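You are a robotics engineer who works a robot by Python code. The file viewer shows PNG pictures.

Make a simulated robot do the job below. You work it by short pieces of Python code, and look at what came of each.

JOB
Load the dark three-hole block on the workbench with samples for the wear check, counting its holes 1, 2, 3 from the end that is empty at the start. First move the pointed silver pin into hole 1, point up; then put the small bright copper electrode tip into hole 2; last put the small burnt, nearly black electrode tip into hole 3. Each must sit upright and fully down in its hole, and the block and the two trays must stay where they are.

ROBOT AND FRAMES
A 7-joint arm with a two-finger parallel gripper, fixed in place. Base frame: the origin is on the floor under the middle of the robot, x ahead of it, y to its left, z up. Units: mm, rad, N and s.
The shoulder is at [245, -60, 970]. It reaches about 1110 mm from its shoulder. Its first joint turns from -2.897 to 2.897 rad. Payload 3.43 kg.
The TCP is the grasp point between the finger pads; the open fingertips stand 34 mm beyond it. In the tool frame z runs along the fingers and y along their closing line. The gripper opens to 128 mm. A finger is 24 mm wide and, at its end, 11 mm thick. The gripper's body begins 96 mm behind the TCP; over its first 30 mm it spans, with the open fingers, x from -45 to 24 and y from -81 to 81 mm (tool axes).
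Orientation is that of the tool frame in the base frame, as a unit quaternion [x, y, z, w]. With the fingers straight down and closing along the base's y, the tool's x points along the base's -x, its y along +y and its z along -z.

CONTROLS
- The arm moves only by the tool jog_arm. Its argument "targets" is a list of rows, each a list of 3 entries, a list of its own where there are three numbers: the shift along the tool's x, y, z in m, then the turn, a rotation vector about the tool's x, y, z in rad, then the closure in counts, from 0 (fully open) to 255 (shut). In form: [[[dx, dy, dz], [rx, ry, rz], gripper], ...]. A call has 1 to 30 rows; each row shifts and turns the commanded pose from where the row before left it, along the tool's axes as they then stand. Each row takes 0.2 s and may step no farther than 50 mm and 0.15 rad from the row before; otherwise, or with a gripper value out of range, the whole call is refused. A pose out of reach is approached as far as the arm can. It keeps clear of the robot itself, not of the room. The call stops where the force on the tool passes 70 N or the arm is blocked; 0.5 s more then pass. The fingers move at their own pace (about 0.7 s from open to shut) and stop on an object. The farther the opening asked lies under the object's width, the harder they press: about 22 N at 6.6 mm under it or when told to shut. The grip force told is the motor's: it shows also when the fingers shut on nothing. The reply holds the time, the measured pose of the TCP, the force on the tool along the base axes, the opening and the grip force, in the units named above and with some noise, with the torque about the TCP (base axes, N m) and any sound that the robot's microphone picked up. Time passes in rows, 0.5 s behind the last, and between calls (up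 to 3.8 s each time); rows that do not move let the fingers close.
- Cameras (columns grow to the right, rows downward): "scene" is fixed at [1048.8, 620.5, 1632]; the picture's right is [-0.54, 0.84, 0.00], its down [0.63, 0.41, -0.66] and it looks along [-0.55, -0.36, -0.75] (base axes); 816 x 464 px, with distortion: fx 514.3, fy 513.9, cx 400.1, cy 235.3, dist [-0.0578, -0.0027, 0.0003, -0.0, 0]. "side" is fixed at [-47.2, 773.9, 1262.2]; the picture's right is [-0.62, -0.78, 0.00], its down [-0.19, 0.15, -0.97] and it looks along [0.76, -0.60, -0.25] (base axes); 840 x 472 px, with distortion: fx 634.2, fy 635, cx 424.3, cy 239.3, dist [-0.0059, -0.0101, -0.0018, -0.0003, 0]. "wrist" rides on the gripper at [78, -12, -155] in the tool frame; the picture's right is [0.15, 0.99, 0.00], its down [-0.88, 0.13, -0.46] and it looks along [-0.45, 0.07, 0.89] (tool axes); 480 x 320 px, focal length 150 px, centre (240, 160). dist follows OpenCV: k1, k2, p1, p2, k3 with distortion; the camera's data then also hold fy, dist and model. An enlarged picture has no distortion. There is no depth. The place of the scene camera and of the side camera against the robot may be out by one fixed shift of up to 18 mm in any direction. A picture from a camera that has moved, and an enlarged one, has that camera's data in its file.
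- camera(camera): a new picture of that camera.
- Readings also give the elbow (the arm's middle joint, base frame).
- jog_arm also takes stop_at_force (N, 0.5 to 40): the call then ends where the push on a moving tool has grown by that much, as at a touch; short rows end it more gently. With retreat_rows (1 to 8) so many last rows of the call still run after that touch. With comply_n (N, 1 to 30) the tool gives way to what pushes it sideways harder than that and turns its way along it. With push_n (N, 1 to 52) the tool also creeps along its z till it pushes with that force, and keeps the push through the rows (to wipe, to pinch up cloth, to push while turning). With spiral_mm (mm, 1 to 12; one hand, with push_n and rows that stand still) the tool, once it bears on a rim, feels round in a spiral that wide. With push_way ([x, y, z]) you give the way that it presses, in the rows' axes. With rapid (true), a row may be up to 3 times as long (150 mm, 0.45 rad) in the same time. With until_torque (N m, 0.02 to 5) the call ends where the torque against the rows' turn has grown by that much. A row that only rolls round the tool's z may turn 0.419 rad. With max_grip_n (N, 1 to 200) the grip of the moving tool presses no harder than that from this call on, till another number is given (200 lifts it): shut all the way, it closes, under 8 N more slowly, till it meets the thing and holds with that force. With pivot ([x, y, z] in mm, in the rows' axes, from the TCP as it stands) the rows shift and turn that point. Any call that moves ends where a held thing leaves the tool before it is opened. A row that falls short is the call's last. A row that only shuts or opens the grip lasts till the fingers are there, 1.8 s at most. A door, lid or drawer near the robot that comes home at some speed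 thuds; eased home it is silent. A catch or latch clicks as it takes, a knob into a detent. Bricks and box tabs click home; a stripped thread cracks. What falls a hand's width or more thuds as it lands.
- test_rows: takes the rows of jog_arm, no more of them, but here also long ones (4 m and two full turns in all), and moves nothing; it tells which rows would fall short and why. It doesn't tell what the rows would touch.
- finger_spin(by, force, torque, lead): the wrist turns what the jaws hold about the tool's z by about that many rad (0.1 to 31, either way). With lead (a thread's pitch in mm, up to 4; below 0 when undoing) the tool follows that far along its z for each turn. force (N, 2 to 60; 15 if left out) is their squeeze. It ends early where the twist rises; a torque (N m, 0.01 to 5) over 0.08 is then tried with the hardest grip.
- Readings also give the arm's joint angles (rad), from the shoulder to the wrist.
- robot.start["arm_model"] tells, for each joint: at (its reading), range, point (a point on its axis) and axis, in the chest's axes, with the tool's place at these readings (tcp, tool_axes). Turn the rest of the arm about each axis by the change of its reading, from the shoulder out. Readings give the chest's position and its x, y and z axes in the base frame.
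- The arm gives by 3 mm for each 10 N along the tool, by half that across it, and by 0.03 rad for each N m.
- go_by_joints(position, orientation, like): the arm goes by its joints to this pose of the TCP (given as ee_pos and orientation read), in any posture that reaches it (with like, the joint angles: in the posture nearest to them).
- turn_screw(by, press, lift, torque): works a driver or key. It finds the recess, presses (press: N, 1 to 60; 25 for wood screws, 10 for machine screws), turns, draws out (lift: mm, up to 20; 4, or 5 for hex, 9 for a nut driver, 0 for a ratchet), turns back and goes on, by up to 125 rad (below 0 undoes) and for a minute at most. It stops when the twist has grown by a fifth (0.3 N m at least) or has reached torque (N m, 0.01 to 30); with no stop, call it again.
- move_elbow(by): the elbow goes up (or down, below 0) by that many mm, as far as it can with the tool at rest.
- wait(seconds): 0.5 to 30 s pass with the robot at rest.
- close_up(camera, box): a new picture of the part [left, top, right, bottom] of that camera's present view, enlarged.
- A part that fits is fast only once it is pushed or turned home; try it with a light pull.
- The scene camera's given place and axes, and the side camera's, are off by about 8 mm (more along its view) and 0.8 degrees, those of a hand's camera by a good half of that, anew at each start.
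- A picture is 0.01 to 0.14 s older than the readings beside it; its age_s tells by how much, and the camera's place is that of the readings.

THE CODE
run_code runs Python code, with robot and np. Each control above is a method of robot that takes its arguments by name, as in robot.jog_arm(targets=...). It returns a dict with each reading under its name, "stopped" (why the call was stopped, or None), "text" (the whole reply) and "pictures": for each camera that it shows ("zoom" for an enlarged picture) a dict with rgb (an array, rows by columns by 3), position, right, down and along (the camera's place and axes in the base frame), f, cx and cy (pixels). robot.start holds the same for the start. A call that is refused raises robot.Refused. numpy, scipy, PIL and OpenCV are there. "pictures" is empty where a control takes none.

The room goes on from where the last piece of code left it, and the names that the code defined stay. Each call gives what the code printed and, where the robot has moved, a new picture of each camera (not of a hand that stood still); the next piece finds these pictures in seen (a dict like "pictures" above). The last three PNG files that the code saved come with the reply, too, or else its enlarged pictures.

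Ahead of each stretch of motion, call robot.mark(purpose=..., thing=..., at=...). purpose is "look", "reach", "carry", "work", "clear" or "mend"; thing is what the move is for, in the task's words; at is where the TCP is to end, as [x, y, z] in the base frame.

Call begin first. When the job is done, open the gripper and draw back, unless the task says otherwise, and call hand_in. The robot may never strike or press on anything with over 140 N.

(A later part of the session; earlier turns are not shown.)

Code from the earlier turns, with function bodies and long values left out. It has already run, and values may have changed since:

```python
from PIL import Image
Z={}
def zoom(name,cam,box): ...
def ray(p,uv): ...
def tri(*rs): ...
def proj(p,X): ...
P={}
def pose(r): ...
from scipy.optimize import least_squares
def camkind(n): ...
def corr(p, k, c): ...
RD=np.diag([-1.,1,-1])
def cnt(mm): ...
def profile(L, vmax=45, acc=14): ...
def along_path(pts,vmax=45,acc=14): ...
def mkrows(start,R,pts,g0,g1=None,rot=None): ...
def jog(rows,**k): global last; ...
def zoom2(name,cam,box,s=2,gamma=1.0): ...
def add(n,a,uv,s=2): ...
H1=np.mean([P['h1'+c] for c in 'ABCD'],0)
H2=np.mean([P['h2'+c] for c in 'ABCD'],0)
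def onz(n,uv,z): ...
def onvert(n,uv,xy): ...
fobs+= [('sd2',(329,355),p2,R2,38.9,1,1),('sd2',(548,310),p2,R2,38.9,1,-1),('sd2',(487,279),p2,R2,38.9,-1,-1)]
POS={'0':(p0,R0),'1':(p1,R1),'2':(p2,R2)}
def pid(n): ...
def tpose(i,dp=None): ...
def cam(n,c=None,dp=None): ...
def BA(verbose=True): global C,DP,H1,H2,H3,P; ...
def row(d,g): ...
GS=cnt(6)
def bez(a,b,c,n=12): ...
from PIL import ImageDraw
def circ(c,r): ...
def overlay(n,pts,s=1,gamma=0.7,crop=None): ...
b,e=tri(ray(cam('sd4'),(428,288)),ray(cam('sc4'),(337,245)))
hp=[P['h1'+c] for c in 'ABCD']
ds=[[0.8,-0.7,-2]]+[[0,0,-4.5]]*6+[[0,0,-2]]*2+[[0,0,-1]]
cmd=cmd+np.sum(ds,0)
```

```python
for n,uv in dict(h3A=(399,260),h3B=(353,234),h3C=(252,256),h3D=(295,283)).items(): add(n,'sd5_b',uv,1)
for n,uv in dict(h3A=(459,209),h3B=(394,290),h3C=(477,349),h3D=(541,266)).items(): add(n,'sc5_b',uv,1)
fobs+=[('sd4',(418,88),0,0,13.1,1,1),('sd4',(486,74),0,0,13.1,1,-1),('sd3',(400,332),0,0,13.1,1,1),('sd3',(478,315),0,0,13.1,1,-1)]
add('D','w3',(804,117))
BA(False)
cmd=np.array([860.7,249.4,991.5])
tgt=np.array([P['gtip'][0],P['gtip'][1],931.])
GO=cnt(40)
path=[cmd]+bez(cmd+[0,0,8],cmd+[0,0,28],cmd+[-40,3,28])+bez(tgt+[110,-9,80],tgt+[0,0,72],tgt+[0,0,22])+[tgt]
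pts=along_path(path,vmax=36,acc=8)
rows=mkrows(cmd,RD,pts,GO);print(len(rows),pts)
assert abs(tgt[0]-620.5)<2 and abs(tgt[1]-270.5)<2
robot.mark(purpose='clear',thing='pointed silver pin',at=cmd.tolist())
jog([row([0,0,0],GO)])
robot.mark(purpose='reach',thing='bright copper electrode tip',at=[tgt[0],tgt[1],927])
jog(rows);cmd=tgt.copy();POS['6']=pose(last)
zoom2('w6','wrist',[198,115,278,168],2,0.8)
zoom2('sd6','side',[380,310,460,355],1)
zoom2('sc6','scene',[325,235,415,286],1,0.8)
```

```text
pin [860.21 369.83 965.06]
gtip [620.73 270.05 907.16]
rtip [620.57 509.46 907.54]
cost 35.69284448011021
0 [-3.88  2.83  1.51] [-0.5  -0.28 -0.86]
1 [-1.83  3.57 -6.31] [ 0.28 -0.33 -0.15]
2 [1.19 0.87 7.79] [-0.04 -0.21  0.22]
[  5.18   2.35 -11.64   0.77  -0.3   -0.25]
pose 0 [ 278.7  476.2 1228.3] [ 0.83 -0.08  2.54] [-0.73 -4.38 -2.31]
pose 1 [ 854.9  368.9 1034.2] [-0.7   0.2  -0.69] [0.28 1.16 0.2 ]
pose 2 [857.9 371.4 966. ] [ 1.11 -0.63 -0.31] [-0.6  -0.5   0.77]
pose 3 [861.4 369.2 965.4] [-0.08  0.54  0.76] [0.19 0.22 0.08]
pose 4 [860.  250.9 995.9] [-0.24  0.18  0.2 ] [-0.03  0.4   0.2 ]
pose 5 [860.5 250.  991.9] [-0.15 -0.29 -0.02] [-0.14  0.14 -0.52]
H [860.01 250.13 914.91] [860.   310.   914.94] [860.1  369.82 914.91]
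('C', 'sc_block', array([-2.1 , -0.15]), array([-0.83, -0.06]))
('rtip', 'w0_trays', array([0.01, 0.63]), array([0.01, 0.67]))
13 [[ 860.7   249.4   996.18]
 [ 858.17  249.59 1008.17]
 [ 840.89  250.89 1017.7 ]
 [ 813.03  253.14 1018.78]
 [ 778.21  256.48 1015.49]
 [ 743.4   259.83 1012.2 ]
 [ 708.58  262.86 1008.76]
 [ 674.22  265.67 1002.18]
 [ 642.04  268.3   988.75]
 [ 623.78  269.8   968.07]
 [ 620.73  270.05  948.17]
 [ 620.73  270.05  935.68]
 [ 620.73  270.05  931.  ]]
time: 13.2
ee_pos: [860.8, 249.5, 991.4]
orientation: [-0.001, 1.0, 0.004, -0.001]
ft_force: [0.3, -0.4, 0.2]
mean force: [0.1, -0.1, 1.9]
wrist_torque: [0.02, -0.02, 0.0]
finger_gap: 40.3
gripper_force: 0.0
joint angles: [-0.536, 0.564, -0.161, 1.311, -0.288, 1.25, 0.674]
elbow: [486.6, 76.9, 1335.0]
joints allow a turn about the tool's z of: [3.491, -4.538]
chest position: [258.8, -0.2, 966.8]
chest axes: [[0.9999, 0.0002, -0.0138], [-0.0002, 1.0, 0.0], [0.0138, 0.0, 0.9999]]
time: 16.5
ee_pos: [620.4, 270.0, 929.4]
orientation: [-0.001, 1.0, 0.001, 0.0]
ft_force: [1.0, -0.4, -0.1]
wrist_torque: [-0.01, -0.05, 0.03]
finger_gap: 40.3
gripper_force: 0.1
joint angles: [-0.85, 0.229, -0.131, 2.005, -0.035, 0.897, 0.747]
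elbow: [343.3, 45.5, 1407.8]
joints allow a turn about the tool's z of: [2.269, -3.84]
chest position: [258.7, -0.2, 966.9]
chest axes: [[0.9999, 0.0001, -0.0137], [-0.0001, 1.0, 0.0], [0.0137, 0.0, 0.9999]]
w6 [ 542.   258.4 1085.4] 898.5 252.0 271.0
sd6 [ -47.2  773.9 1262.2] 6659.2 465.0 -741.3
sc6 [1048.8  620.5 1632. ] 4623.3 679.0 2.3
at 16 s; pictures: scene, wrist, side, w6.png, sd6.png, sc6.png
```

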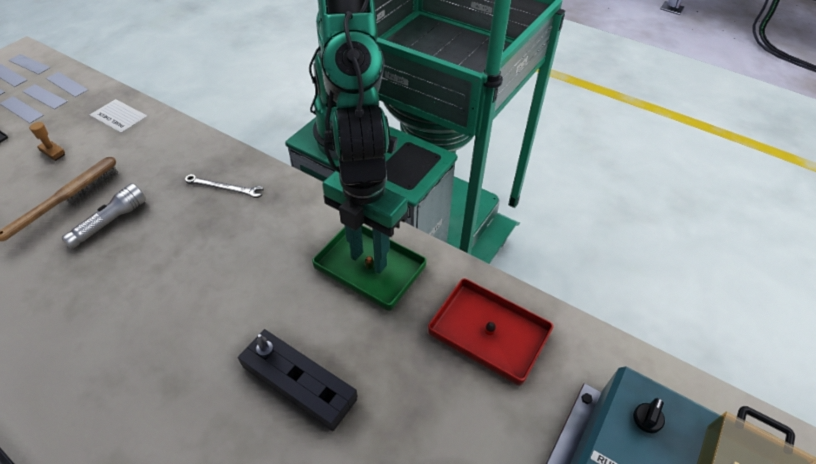

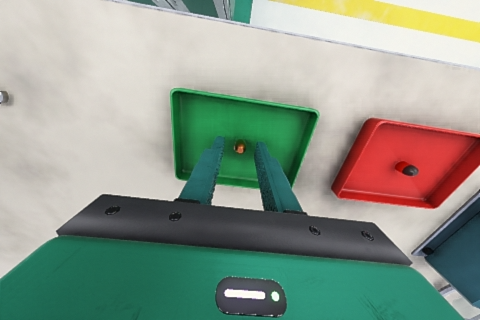

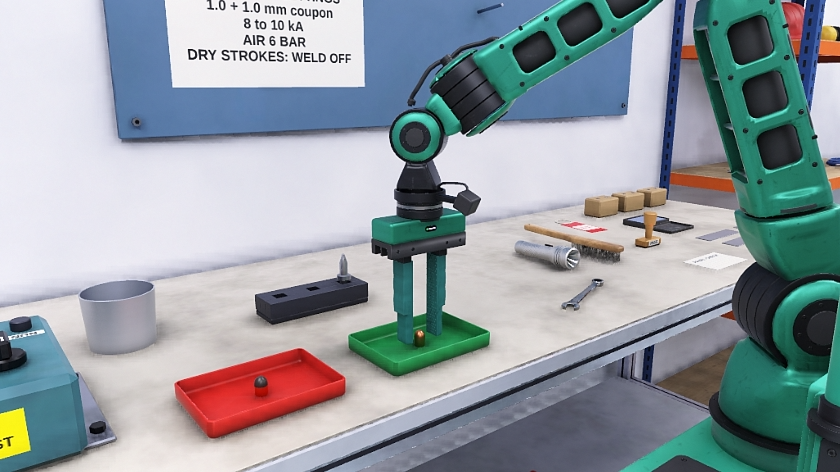

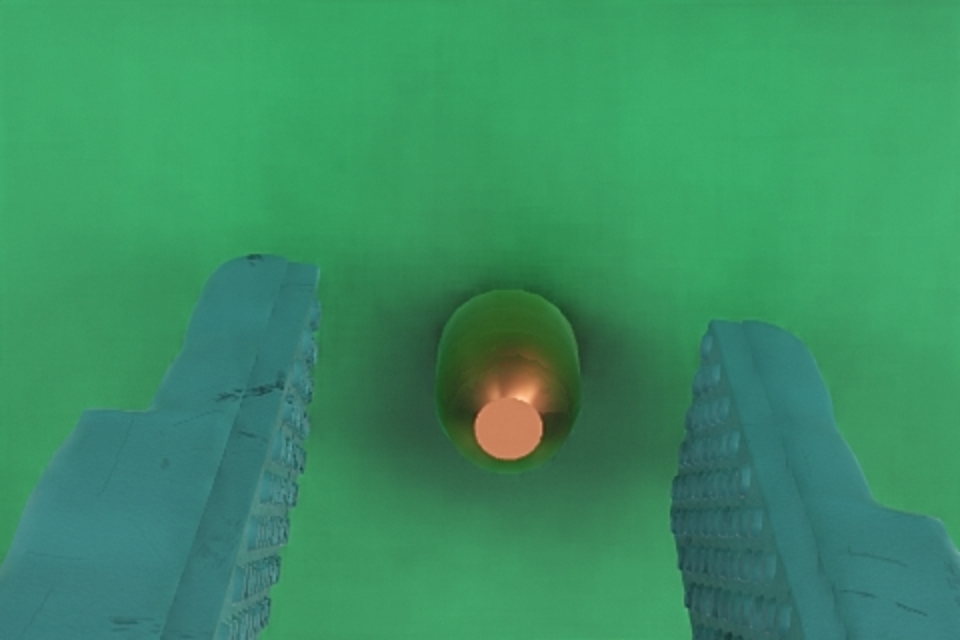

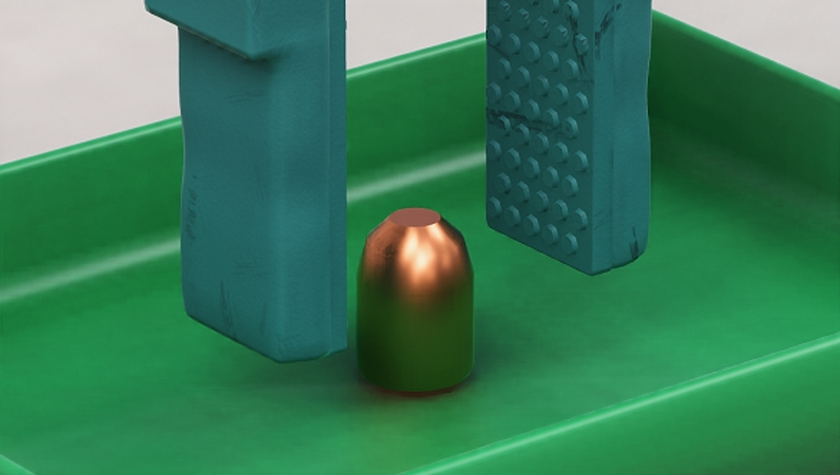

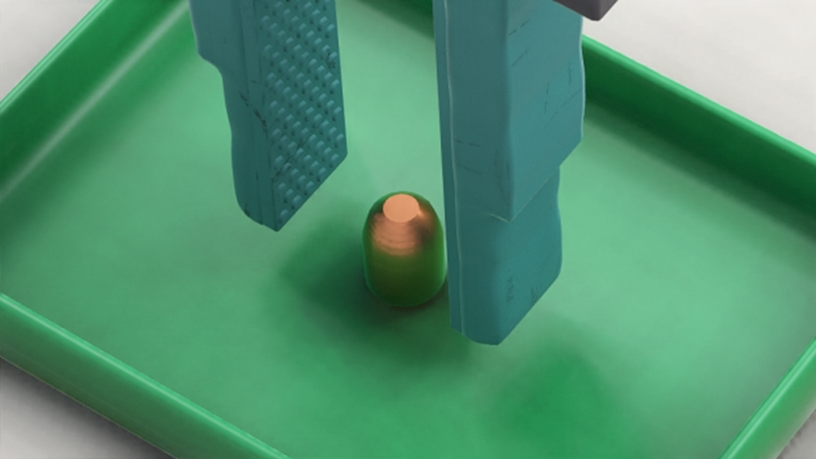

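```python
add('gtip','w6',(508.5,428));add('gtip','sd6',(415,217),1);add('gtip','sc6',(401,208),1)
fobs+=[('sd6',(347,348),0,0,40.3,1,1),('sd6',(592,275),0,0,40.3,1,-1),('sd6',(487,226),0,0,40.3,-1,-1),
('sc6',(278,232),0,0,40.3,-1,-1),('sc6',(348,155),0,0,40.3,1,-1),('sc6',(451,327),0,0,40.3,-1,1),
('w6',(319/2,265/2),0,0,40.3,1,-1),('w6',(711/2,320/2),0,0,40.3,1,1)]
BA(False)
t,R=tpose('6');print('tip in tool',R.T@(P['gtip']-t),t)
for nm,uv in dict(top=(414,149),sL=(348,215),sR=(481,215),bL=(350,322),bR=(480,322)).items(): print('g',nm,onvert('sd_gtip',uv,P['gtip']))
g=P['gtip']
overlay('sd6',circ(g-[0,0,23],7.3)+circ(g-[0,0,9],8)+circ(g,3.4),2,crop=(300,170,620,420))
zoom2('w6_r','wrist',[368,143,448,196],2,0.8)
```

```text
pin [860.25 369.97 964.98]
gtip [620.29 270.4  906.45]
rtip [620.49 510.07 906.87]
cost 38.29310760835532
0 [-4.4   1.54  0.27] [-0.62 -0.25 -0.78]
1 [-2.48  5.05 -7.21] [ 0.37 -0.29 -0.05]
2 [1.27 0.76 7.59] [-0.1  -0.23  0.26]
[  4.26   2.63 -12.03   0.81  -0.32  -0.26]
pose 0 [ 278.7  476.2 1228.3] [-0.44  0.75  1.54] [-0.52 -5.37 -2.61]
pose 1 [ 854.9  368.9 1034.2] [-0.74  0.31 -0.75] [0.36 1.14 0.07]
pose 2 [857.9 371.4 966. ] [ 1.13 -0.49 -0.42] [-0.56 -0.54  0.65]
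pose 3 [861.4 369.2 965.4] [-0.05  0.68  0.64] [0.25 0.19 0.06]
pose 4 [860.  250.9 995.9] [-0.34  0.17  0.09] [0.04 0.45 0.05]
pose 5 [860.5 250.  991.9] [-0.26 -0.3  -0.08] [-0.15  0.24 -0.57]
pose 6 [620.4 270.  929.4] [ 0.27 -0.4   0.52] [ 0.09  0.12 -0.19]
H [860.01 250.14 914.74] [860.06 310.08 914.78] [860.22 369.97 914.75]
('C', 'sc_block', array([-2.06, -0.12]), array([-0.81, -0.05]))
('rtip', 'w0_trays', array([0.01, 0.71]), array([0.01, 0.75]))
('f1-1', 'sd_fing', array([-2.35,  0.75]), array([-0.55,  0.18]))
tip in tool [ 0.38  0.75 23.47] [620.67 269.6  929.92]
g top [620.34 270.47 906.41]
g sL [625.12 276.81 898.02]
g sR [615.4  264.16 897.96]
g bL [625.01 276.67 884.24]
g bR [615.48 264.26 884.17]
w6_r [ 542.   258.4 1085.4] 898.5 -768.0 103.0
at 16 s; pictures: o_sd6.png, w6_r.png
```

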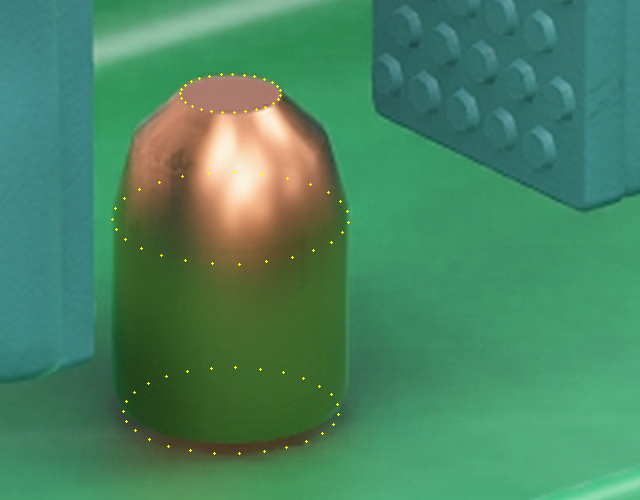

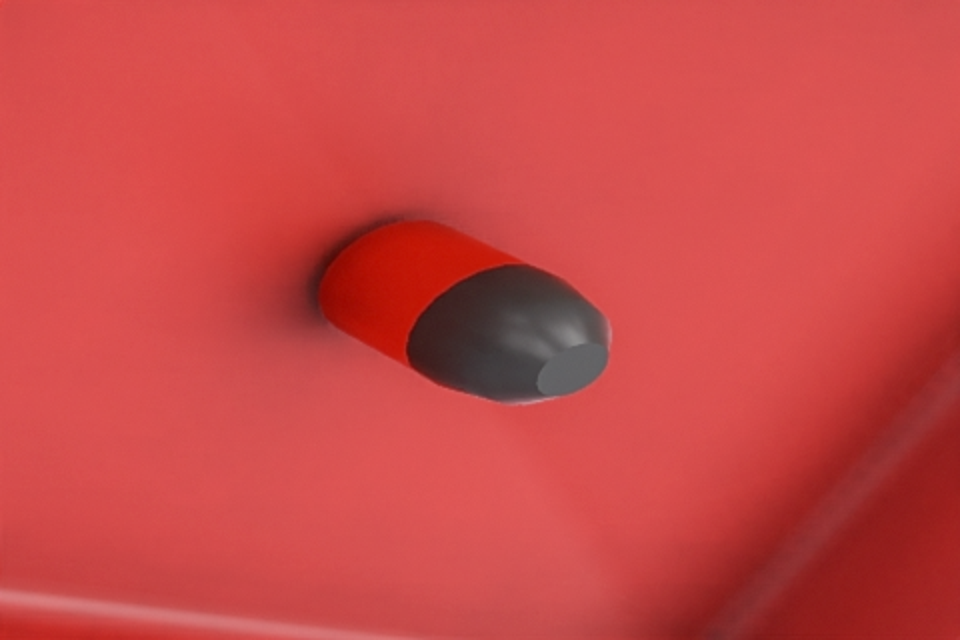

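```python
add('rtip','w6_r',(572,369))
cmd=tpose('6')[0].copy()
robot.mark(purpose='reach',thing='bright copper electrode tip',at=[620.4,270.2,925.2])
ds=[[-0.3,0.6,-3.2],[0,0,-1.5]]
jog([row(ds[0],cnt(30)),row(ds[1],cnt(21)),row([0,0,0],255),row([0,0,0],255)])
cmd=cmd+np.sum(ds,0);POS['7']=pose(last)
zoom2('w7','wrist',[198,115,278,168],2,0.8)
zoom2('sd7','side',[380,310,460,355],1)
```

```text
time: 17.8
ee_pos: [620.5, 269.3, 925.3]
orientation: [-0.001, 1.0, 0.001, -0.001]
ft_force: [-0.3, -0.6, 0.1]
mean force: [0.33, 0.17, 0.39]
wrist_torque: [-0.02, 0.01, 0.0]
finger_gap: 14.3
gripper_force: 21.8
joint angles: [-0.848, 0.236, -0.131, 2.009, -0.038, 0.888, 0.749]
elbow: [346.1, 49.8, 1406.1]
joints allow a turn about the tool's z of: [2.269, -3.84]
chest position: [258.8, -0.2, 966.9]
chest axes: [[0.9999, 0.0001, -0.0137], [-0.0001, 1.0, 0.0], [0.0137, 0.0, 0.9999]]
w7 [ 542.5  258.7 1079.8] 898.5 252.0 271.0
sd7 [ -47.2  773.9 1262.2] 6659.2 465.0 -741.3
at 18 s; pictures: scene, wrist, side, w7.png, sd7.png
```

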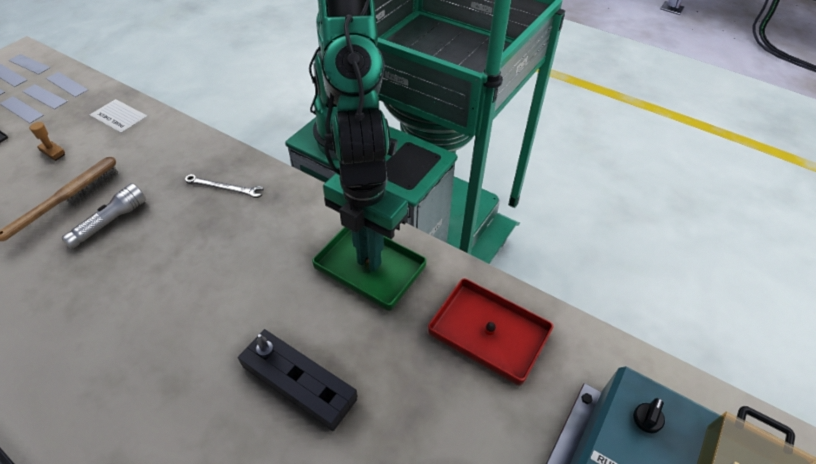

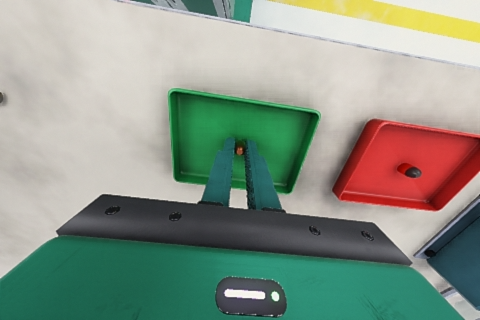

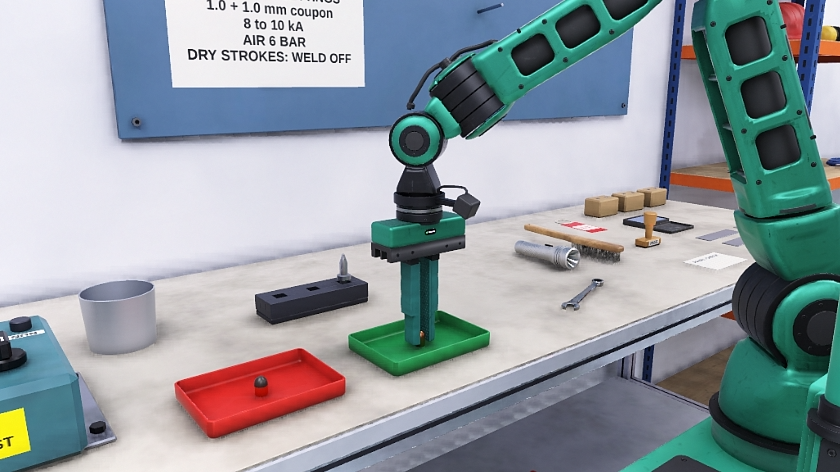

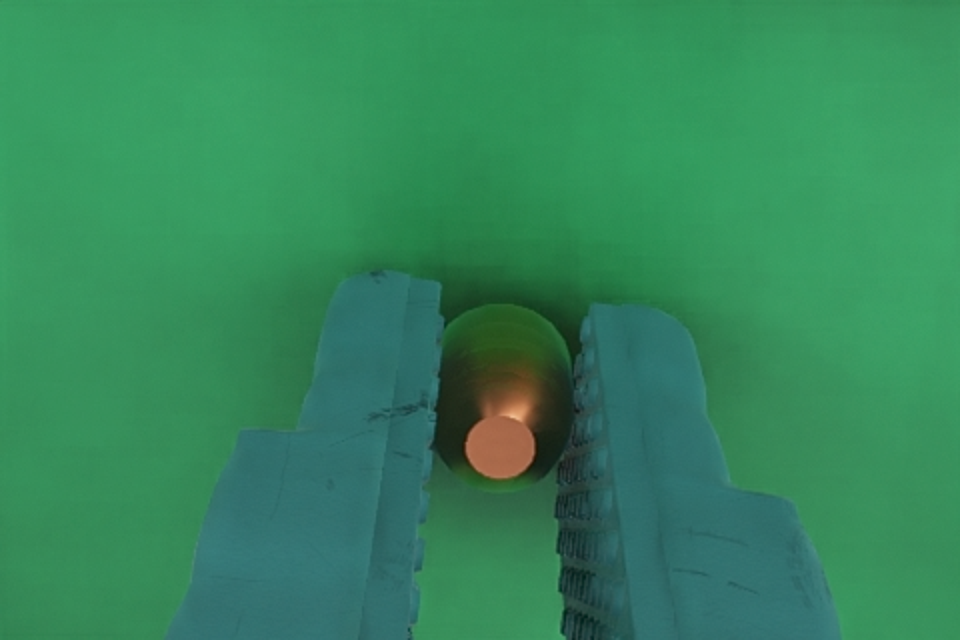

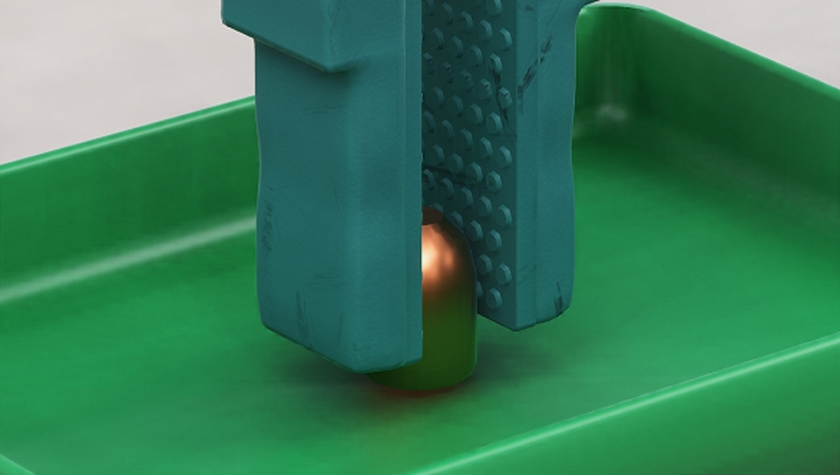

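```python
tgt=np.array([H2[0]+0.2,H2[1],962.5])
robot.mark(purpose='carry',thing='bright copper electrode tip',at=[tgt[0],tgt[1],950])
def arc(a,b,ztop,va=15,vb=6,fr=0.4):
    a=np.array(a,float);b=np.array(b,float);A=np.r_[a[:2],ztop];B=np.r_[b[:2],ztop]
    return [a]+bez(a+[0,0,va],A,A+(B-A)*fr)+bez(B+(A-B)*fr,B,b+[0,0,vb])+[b]
pts=along_path(arc(cmd,tgt,992,22,5),vmax=32,acc=7);print(len(pts))
jog(mkrows(cmd,RD,pts,255));cmd=tgt.copy();POS['8']=pose(last)
zoom2('w8','wrist',[198,115,278,168],2,0.7)
zoom2('sd8','side',[275,258,355,303],1,0.8)
zoom2('sc8','scene',[250,345,340,396],1,0.7)
```

```text
14
time: 21.1
ee_pos: [859.8, 307.5, 961.5]
orientation: [-0.001, 1.0, 0.001, -0.002]
ft_force: [0.1, 0.3, -0.5]
wrist_torque: [-0.01, 0.01, 0.03]
finger_gap: 14.3
gripper_force: 21.8
joint angles: [-0.595, 0.648, -0.126, 1.237, -0.225, 1.241, 0.709]
elbow: [502.3, 105.3, 1310.5]
joints allow a turn about the tool's z of: [3.491, -4.538]
chest position: [258.9, -0.2, 966.8]
chest axes: [[0.9999, 0.0001, -0.0138], [-0.0001, 1.0, 0.0], [0.0138, 0.0, 0.9999]]
w8 [ 784.3  297.7 1117.2] 898.5 252.0 271.0
sd8 [ -47.2  773.9 1262.2] 6652.4 1566.6 -194.9
sc8 [1048.8  620.5 1632. ] 4507.8 1337.0 -965.5
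at 21 s; pictures: scene, wrist, side, w8.png, sd8.png, sc8.png
```

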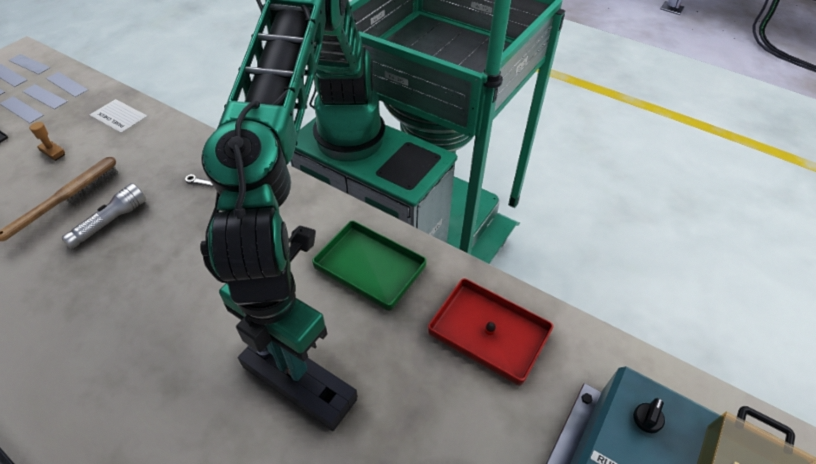

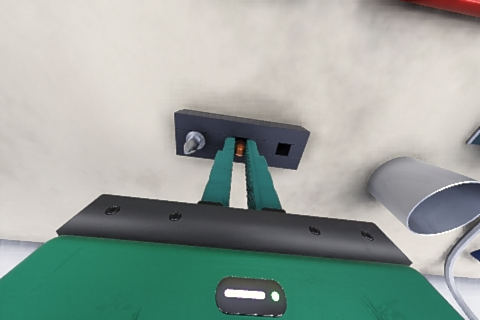

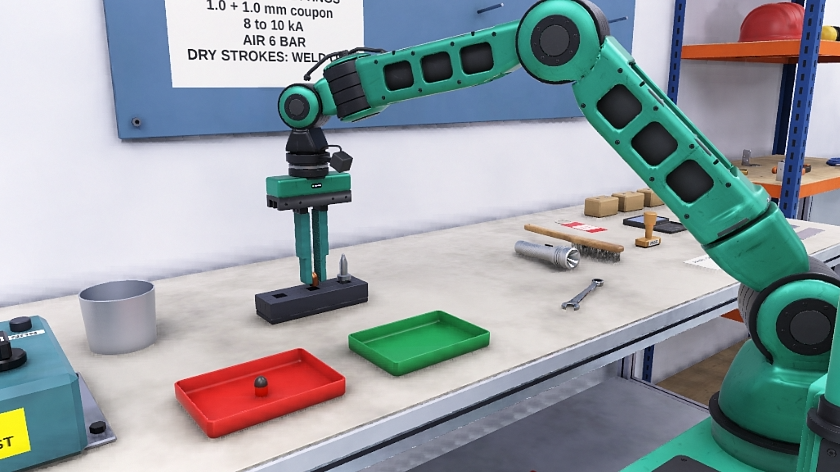

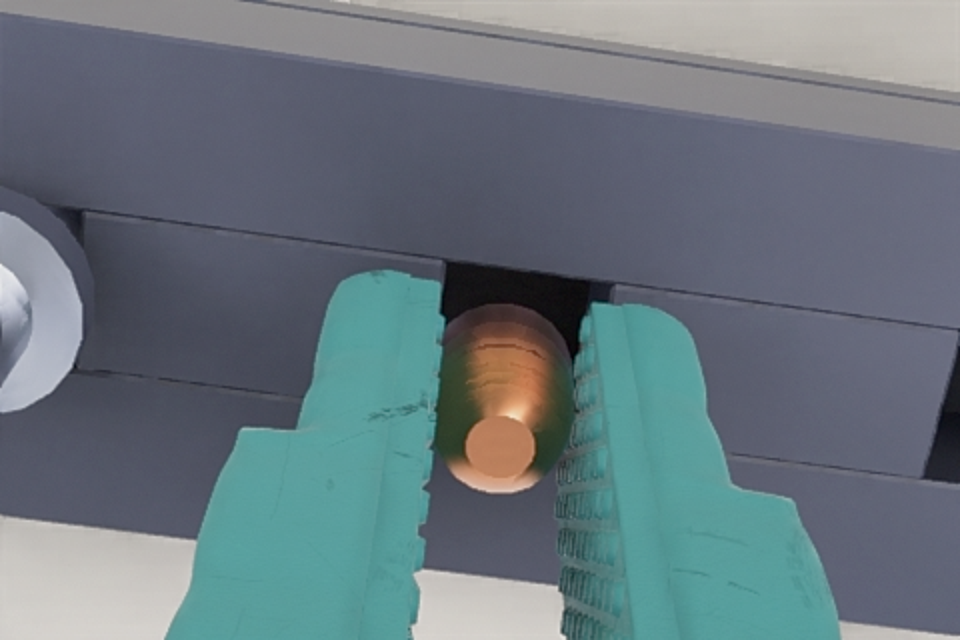

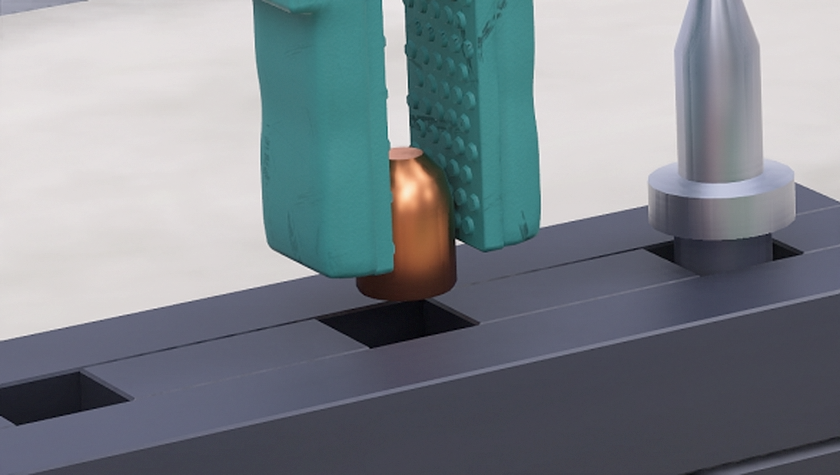

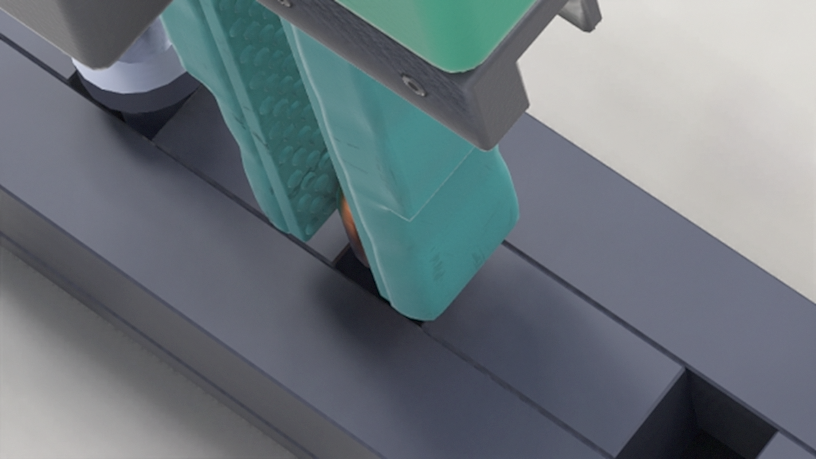

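```python
for n,uv in dict(h2A=(445,259),h2D=(612,283),h1D=(83,209),h3A=(958,329),h3B=(922,479)).items(): add(n,'w8',uv)
add('t8','w8',(500.5,447));add('t8','sd8',(403,153.5),1)
fobs+=[('sd8',(394,269),0,0,14.3,1,1),('sd8',(485,253),0,0,14.3,1,-1),('sc8',(306,242),0,0,14.3,-1,-1)]
BA(False)
t,R=tpose('8');print('tip in tool',R.T@(P['t8']-t),t,'offset',H2-P['t8'])
g=P['t8']
overlay('sd8',circ(g-[0,0,23],7.3)+circ(g,3.4)+[P['h2'+c] for c in 'ABCD'],3,crop=(280,130,520,360))
overlay('w8',circ(g-[0,0,22.2],8)+circ(g,3.4)+[P['h2'+c] for c in 'ABCD'],4,crop=(180,110,330,260))
```

```text
pin [860.11 369.89 965.05]
gtip [620.17 270.31 906.57]
rtip [620.23 509.94 906.97]
t8 [860.31 307.91 942.26]
cost 44.63818144807302
0 [-4.41  1.74  0.45] [-0.59 -0.24 -0.79]
1 [-2.34  4.93 -7.24] [ 0.38 -0.3  -0.06]
2 [1.27 0.86 7.57] [-0.07 -0.23  0.3 ]
[  4.32   2.47 -12.16   0.83  -0.32  -0.26]
pose 0 [ 278.7  476.2 1228.3] [-0.47  0.56  1.57] [-0.64 -5.56 -2.06]
pose 1 [ 854.9  368.9 1034.2] [-0.86  0.22 -0.73] [0.16 1.25 0.31]
pose 2 [857.9 371.4 966. ] [ 0.98 -0.59 -0.39] [-0.64 -0.49  0.87]
pose 3 [861.4 369.2 965.4] [-0.19  0.58  0.67] [0.18 0.26 0.15]
pose 4 [860.  250.9 995.9] [-0.51  0.1   0.09] [-0.32  0.63  0.41]
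pose 5 [860.5 250.  991.9] [-0.41 -0.37 -0.12] [-0.25  0.37 -0.43]
pose 6 [620.4 270.  929.4] [ 0.18 -0.51  0.62] [ 0.28  0.18 -1.19]
pose 7 [620.5 269.3 925.3] [-0. -0.  0.] [ 0.  0. -0.]
pose 8 [859.8 307.5 961.5] [ 0.82  0.55 -0.15] [ 0.88 -0.63 -0.58]
H [859.8  250.09 914.82] [859.87 310.01 914.85] [860.03 369.87 914.82]
('C', 'sc_block', array([-2.11, -0.07]), array([-0.83, -0.03]))
('rtip', 'w0_trays', array([0.04, 0.64]), array([0.04, 0.67]))
('f1-1', 'sd_fing', array([-2.32,  0.72]), array([-0.55,  0.17]))
('f1-1', 'sd8', array([-0.27, -3.2 ]), array([-0.04, -0.51]))
tip in tool [ 0.25 -0.19 19.09] [860.62 308.05 961.35] offset [ -0.44   2.09 -27.41]
at 21 s; pictures: o_sd8.png, o_w8.png
```

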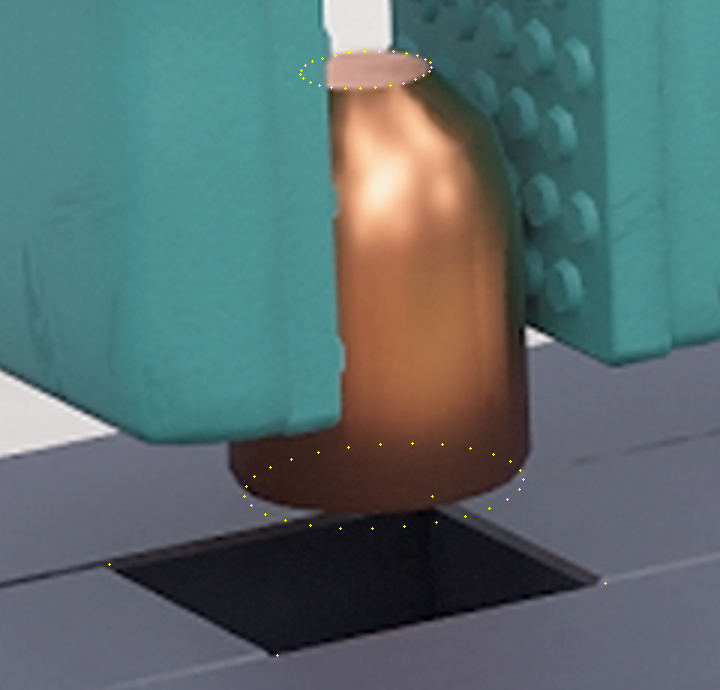

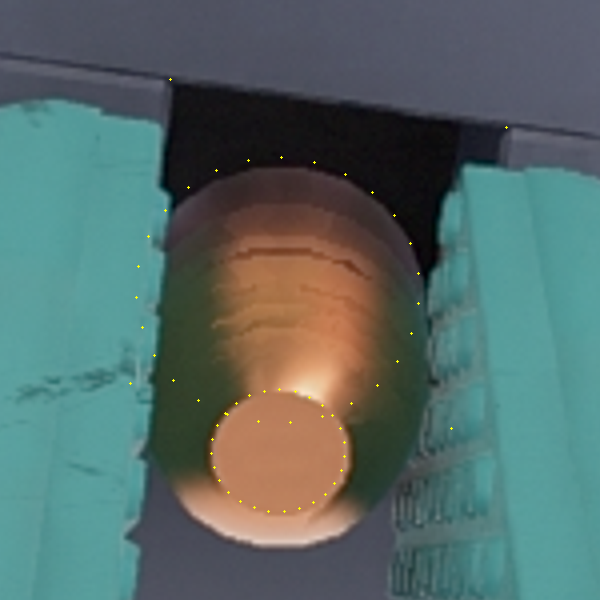

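```python
last=robot.wait(seconds=0.5);print(last['text']);POS['9']=pose(last)
zoom2('w9','wrist',[198,115,278,168],2,0.7)
zoom2('sd9','side',[275,258,355,303],1,0.8)
```

```text
time: 21.6
ee_pos: [859.6, 307.7, 961.1]
orientation: [-0.001, 1.0, 0.001, -0.002]
ft_force: [0.7, -0.1, 0.0]
mean force: [0.19, -0.14, 0.13]
wrist_torque: [0.01, 0.03, 0.01]
finger_gap: 14.3
gripper_force: 22.2
joint angles: [-0.595, 0.648, -0.126, 1.237, -0.225, 1.241, 0.709]
elbow: [503.6, 108.1, 1310.2]
chest position: [258.9, -0.2, 966.8]
chest axes: [[0.9999, 0.0001, -0.0138], [-0.0001, 1.0, 0.0], [0.0138, 0.0, 0.9999]]
w9 [ 784.2  297.9 1116.8] 898.5 252.0 271.0
sd9 [ -47.2  773.9 1262.2] 6652.4 1566.6 -194.9
at 22 s; pictures: scene, wrist, side, w9.png, sd9.png
```

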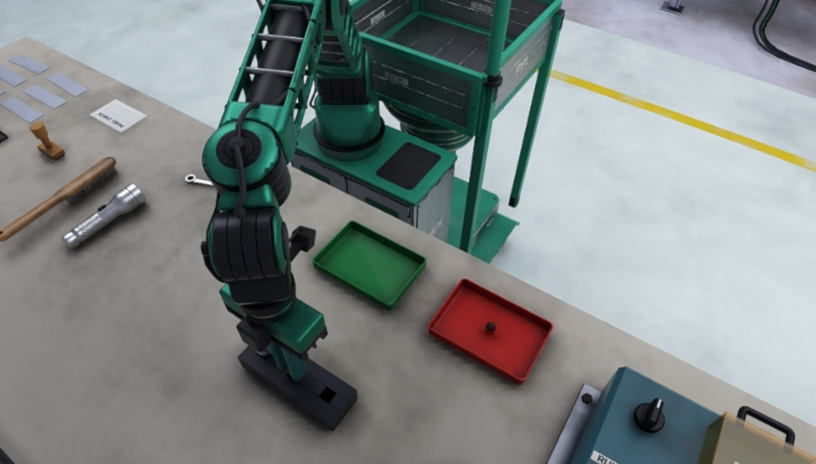

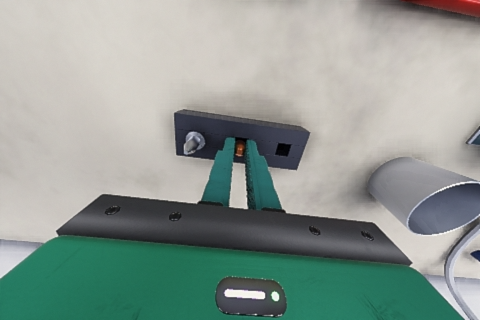

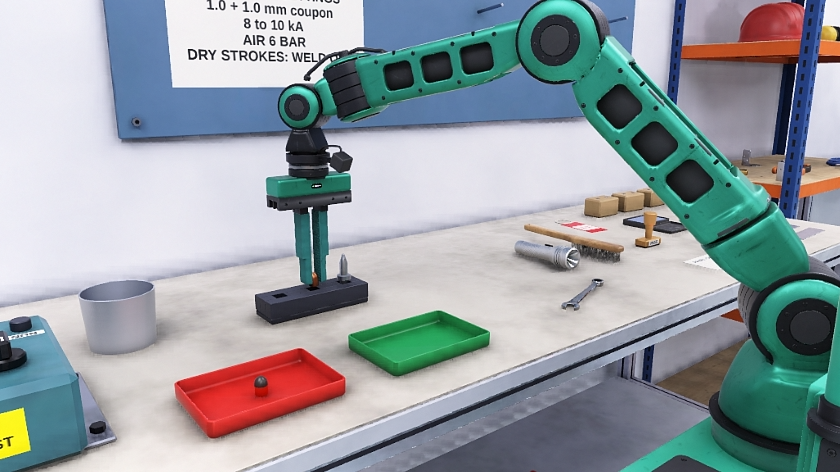

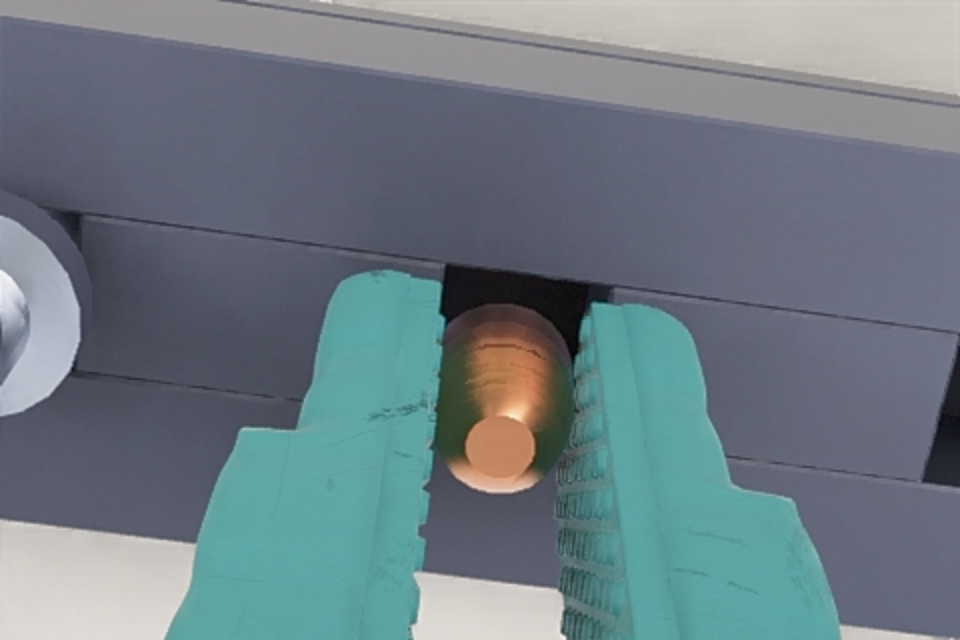

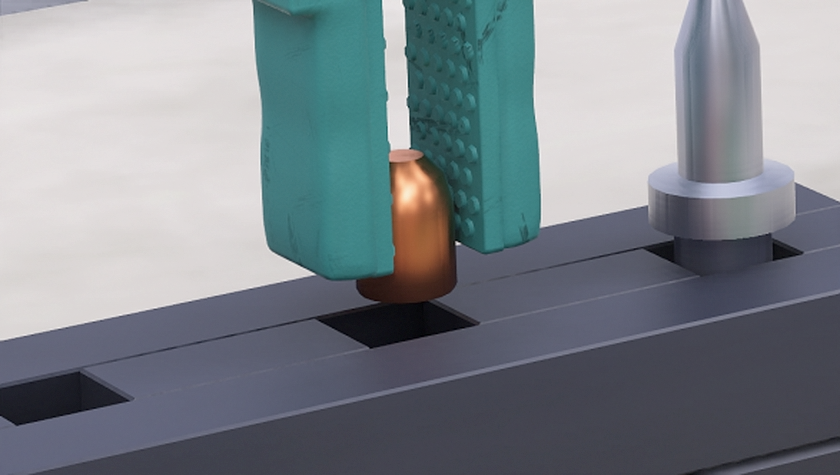

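```python
robot.mark(purpose='carry',thing='bright copper electrode tip',at=[860.1,310,949.6])
jog([row([-0.15,1.9,-2.5],255)]);POS['10']=pose(last)
zoom2('w10','wrist',[198,115,278,168],2,0.7)
zoom2('sd10','side',[275,258,355,303],1,0.8)
```

```text
time: 22.1
ee_pos: [859.6, 310.1, 957.9]
orientation: [-0.001, 1.0, 0.001, -0.002]
ft_force: [0.1, -0.2, -0.1]
wrist_torque: [-0.02, 0.01, 0.04]
finger_gap: 14.3
gripper_force: 22.3
joint angles: [-0.6, 0.649, -0.126, 1.239, -0.222, 1.239, 0.709]
elbow: [498.7, 110.9, 1308.2]
joints allow a turn about the tool's z of: [3.491, -4.538]
chest position: [258.9, -0.2, 966.8]
chest axes: [[0.9999, 0.0001, -0.0138], [-0.0001, 1.0, 0.0], [0.0138, 0.0, 0.9999]]
w10 [ 781.9  298.6 1115.6] 898.5 252.0 271.0
sd10 [ -47.2  773.9 1262.2] 6652.4 1566.6 -194.9
at 22 s; pictures: scene, wrist, side, w10.png, sd10.png
```

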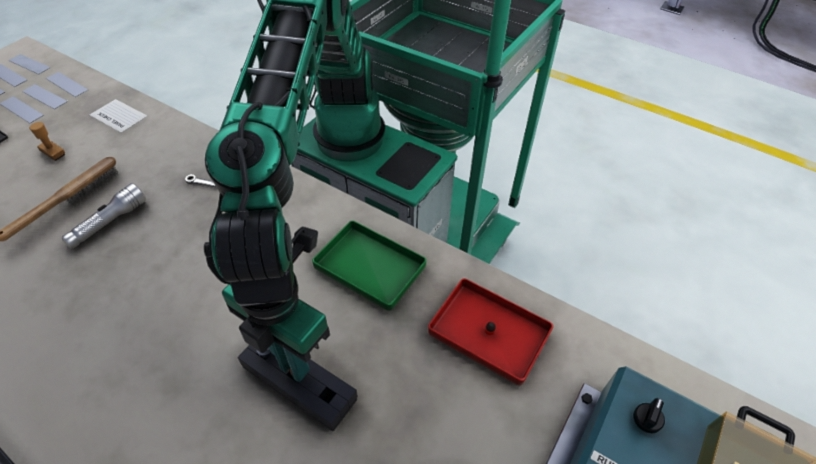

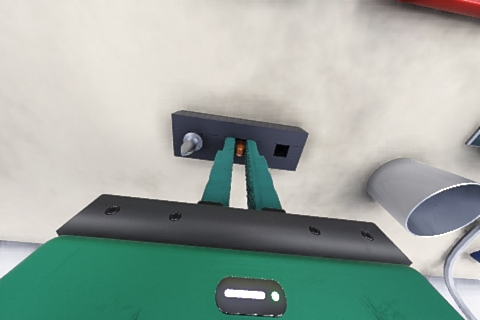

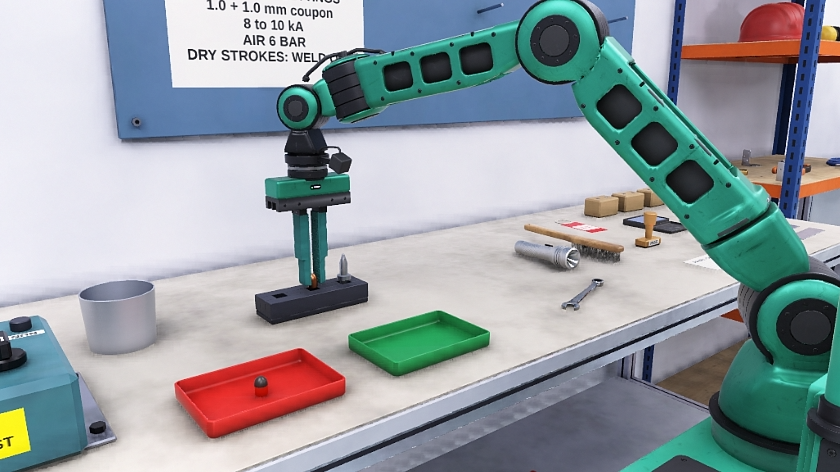

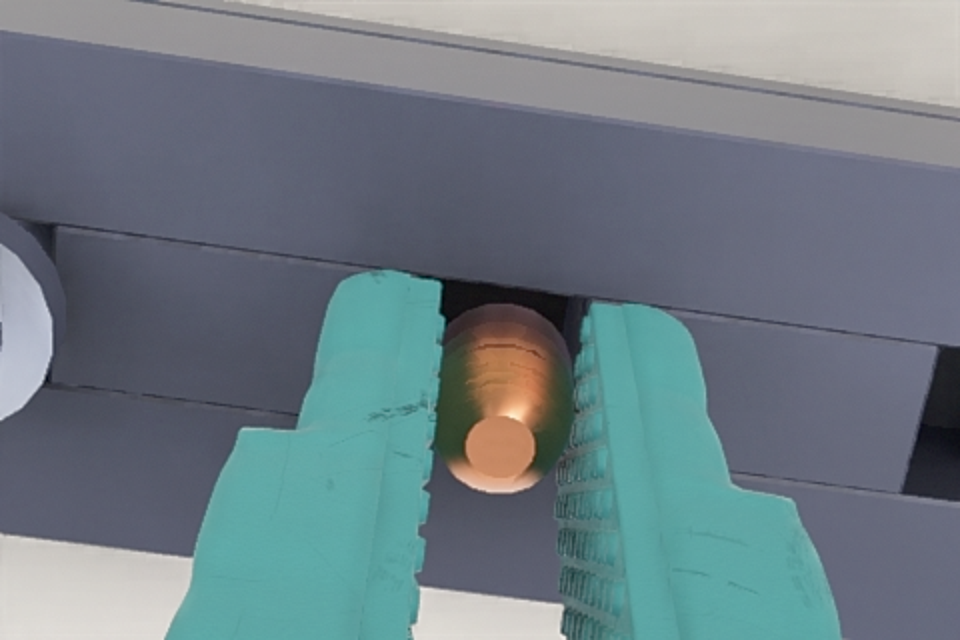

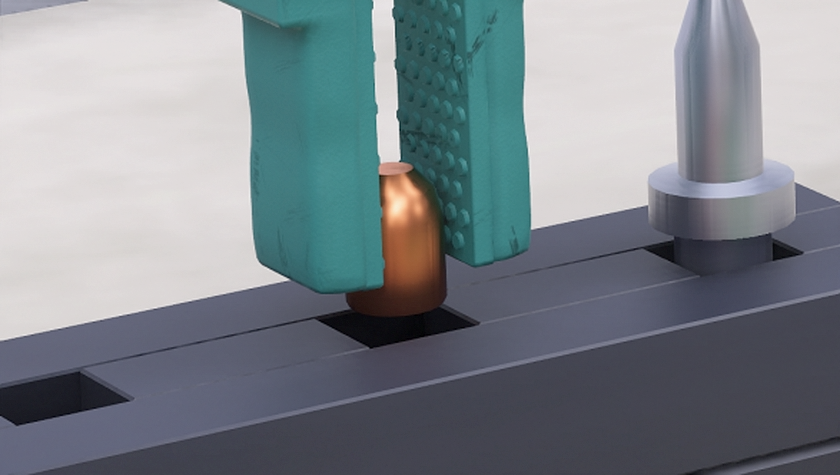

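```python
for n,uv in dict(h1D=(55,224),h1C=(52,384),h3A=(938,345),h3B=(902,494)).items(): add(n,'w10',uv)
add('t10','w10',(500.5,447));add('t10','sd10',(392.7,168.5),1)
fobs+=[('sd10',(384,286),0,0,14.3,1,1),('sd10',(474,268),0,0,14.3,1,-1)]
import io,contextlib
def BAq():
    with contextlib.redirect_stdout(io.StringIO()): BA(False)
BAq()
t,R=tpose('10');off=H2-P['t10'];print('tip in tool',R.T@(P['t10']-t),t,'offset',off)
dz=t[2]-34-H2[2]-0.9;print(dz)
if np.abs(off[:2]).max()<0.8 and 7.5<dz<10:
    jog([row([off[0],off[1],-dz*0.3],255),row([0,0,-dz*0.4],255),row([0,0,-dz*0.3],255)]);POS['11']=pose(last)
    cmd=t+[off[0],off[1],-dz]
    zoom2('w11','wrist',[198,115,278,168],2,0.7)
    zoom2('sd11','side',[275,258,355,303],1,0.8)
```

```text
tip in tool [ 0.45 -0.12 18.46] [859.36 310.5  958.86] offset [  1.08  -0.49 -25.76]
9.316694251571311
at 22 s; pictures: none, as the robot has not moved
```

```python
def shift(wn,wobs,sn,X,duv):
    def f(d):
        r=[]
        for n,du in wobs.items(): r+=list(((proj(cam(wn),P[n]-d)-proj(cam(wn),P[n]))*2-du)/9)
        r+=list((proj(cam(sn),X+d)-proj(cam(sn),X)-duv)/6*1.7)
        return r
    s=least_squares(f,np.zeros(3));return s.x,s.fun
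d,e=shift('w8',dict(h1D=(-28,15),h3A=(-20,16),h3B=(-20,15)),'sd8',P['t8'],(-10.4,15.7));print(d,e,H2-P['t8'],H2-P['t8']-d)
```

```text
[-1.47  2.6  -1.81] [ 0.06 -0.08 -0.19 -0.17 -0.12 -0.04  0.19  0.09] [ -0.44   2.1  -27.41] [  1.02  -0.5  -25.61]
at 22 s; pictures: none, as the robot has not moved
```

```python
jog([row([0.8,-0.4,-1.5],255),row([0,0,-2.5],255),row([0,0,-3],255),row([0,0,-2],255)]);POS['11']=pose(last)
zoom2('w11','wrist',[198,115,278,168],2,0.7)
zoom2('sd11','side',[275,258,355,303],1,0.8)
```

```text
time: 23.2
ee_pos: [860.9, 312.0, 948.8]
orientation: [-0.001, 1.0, 0.001, -0.002]
ft_force: [0.0, 0.3, -0.6]
wrist_torque: [0.01, -0.03, 0.02]
finger_gap: 14.3
gripper_force: 22.4
joint angles: [-0.602, 0.658, -0.127, 1.25, -0.22, 1.22, 0.705]
elbow: [507.3, 113.9, 1306.8]
joints allow a turn about the tool's z of: [3.491, -4.538]
chest position: [258.8, -0.2, 966.8]
chest axes: [[0.9999, 0.0, -0.0138], [0.0, 1.0, -0.0001], [0.0138, 0.0001, 0.9999]]
w11 [ 782.7  299.2 1105.4] 898.5 252.0 271.0
sd11 [ -47.2  773.9 1262.2] 6652.4 1566.6 -194.9
at 23 s; pictures: scene, wrist, side, w11.png, sd11.png
```

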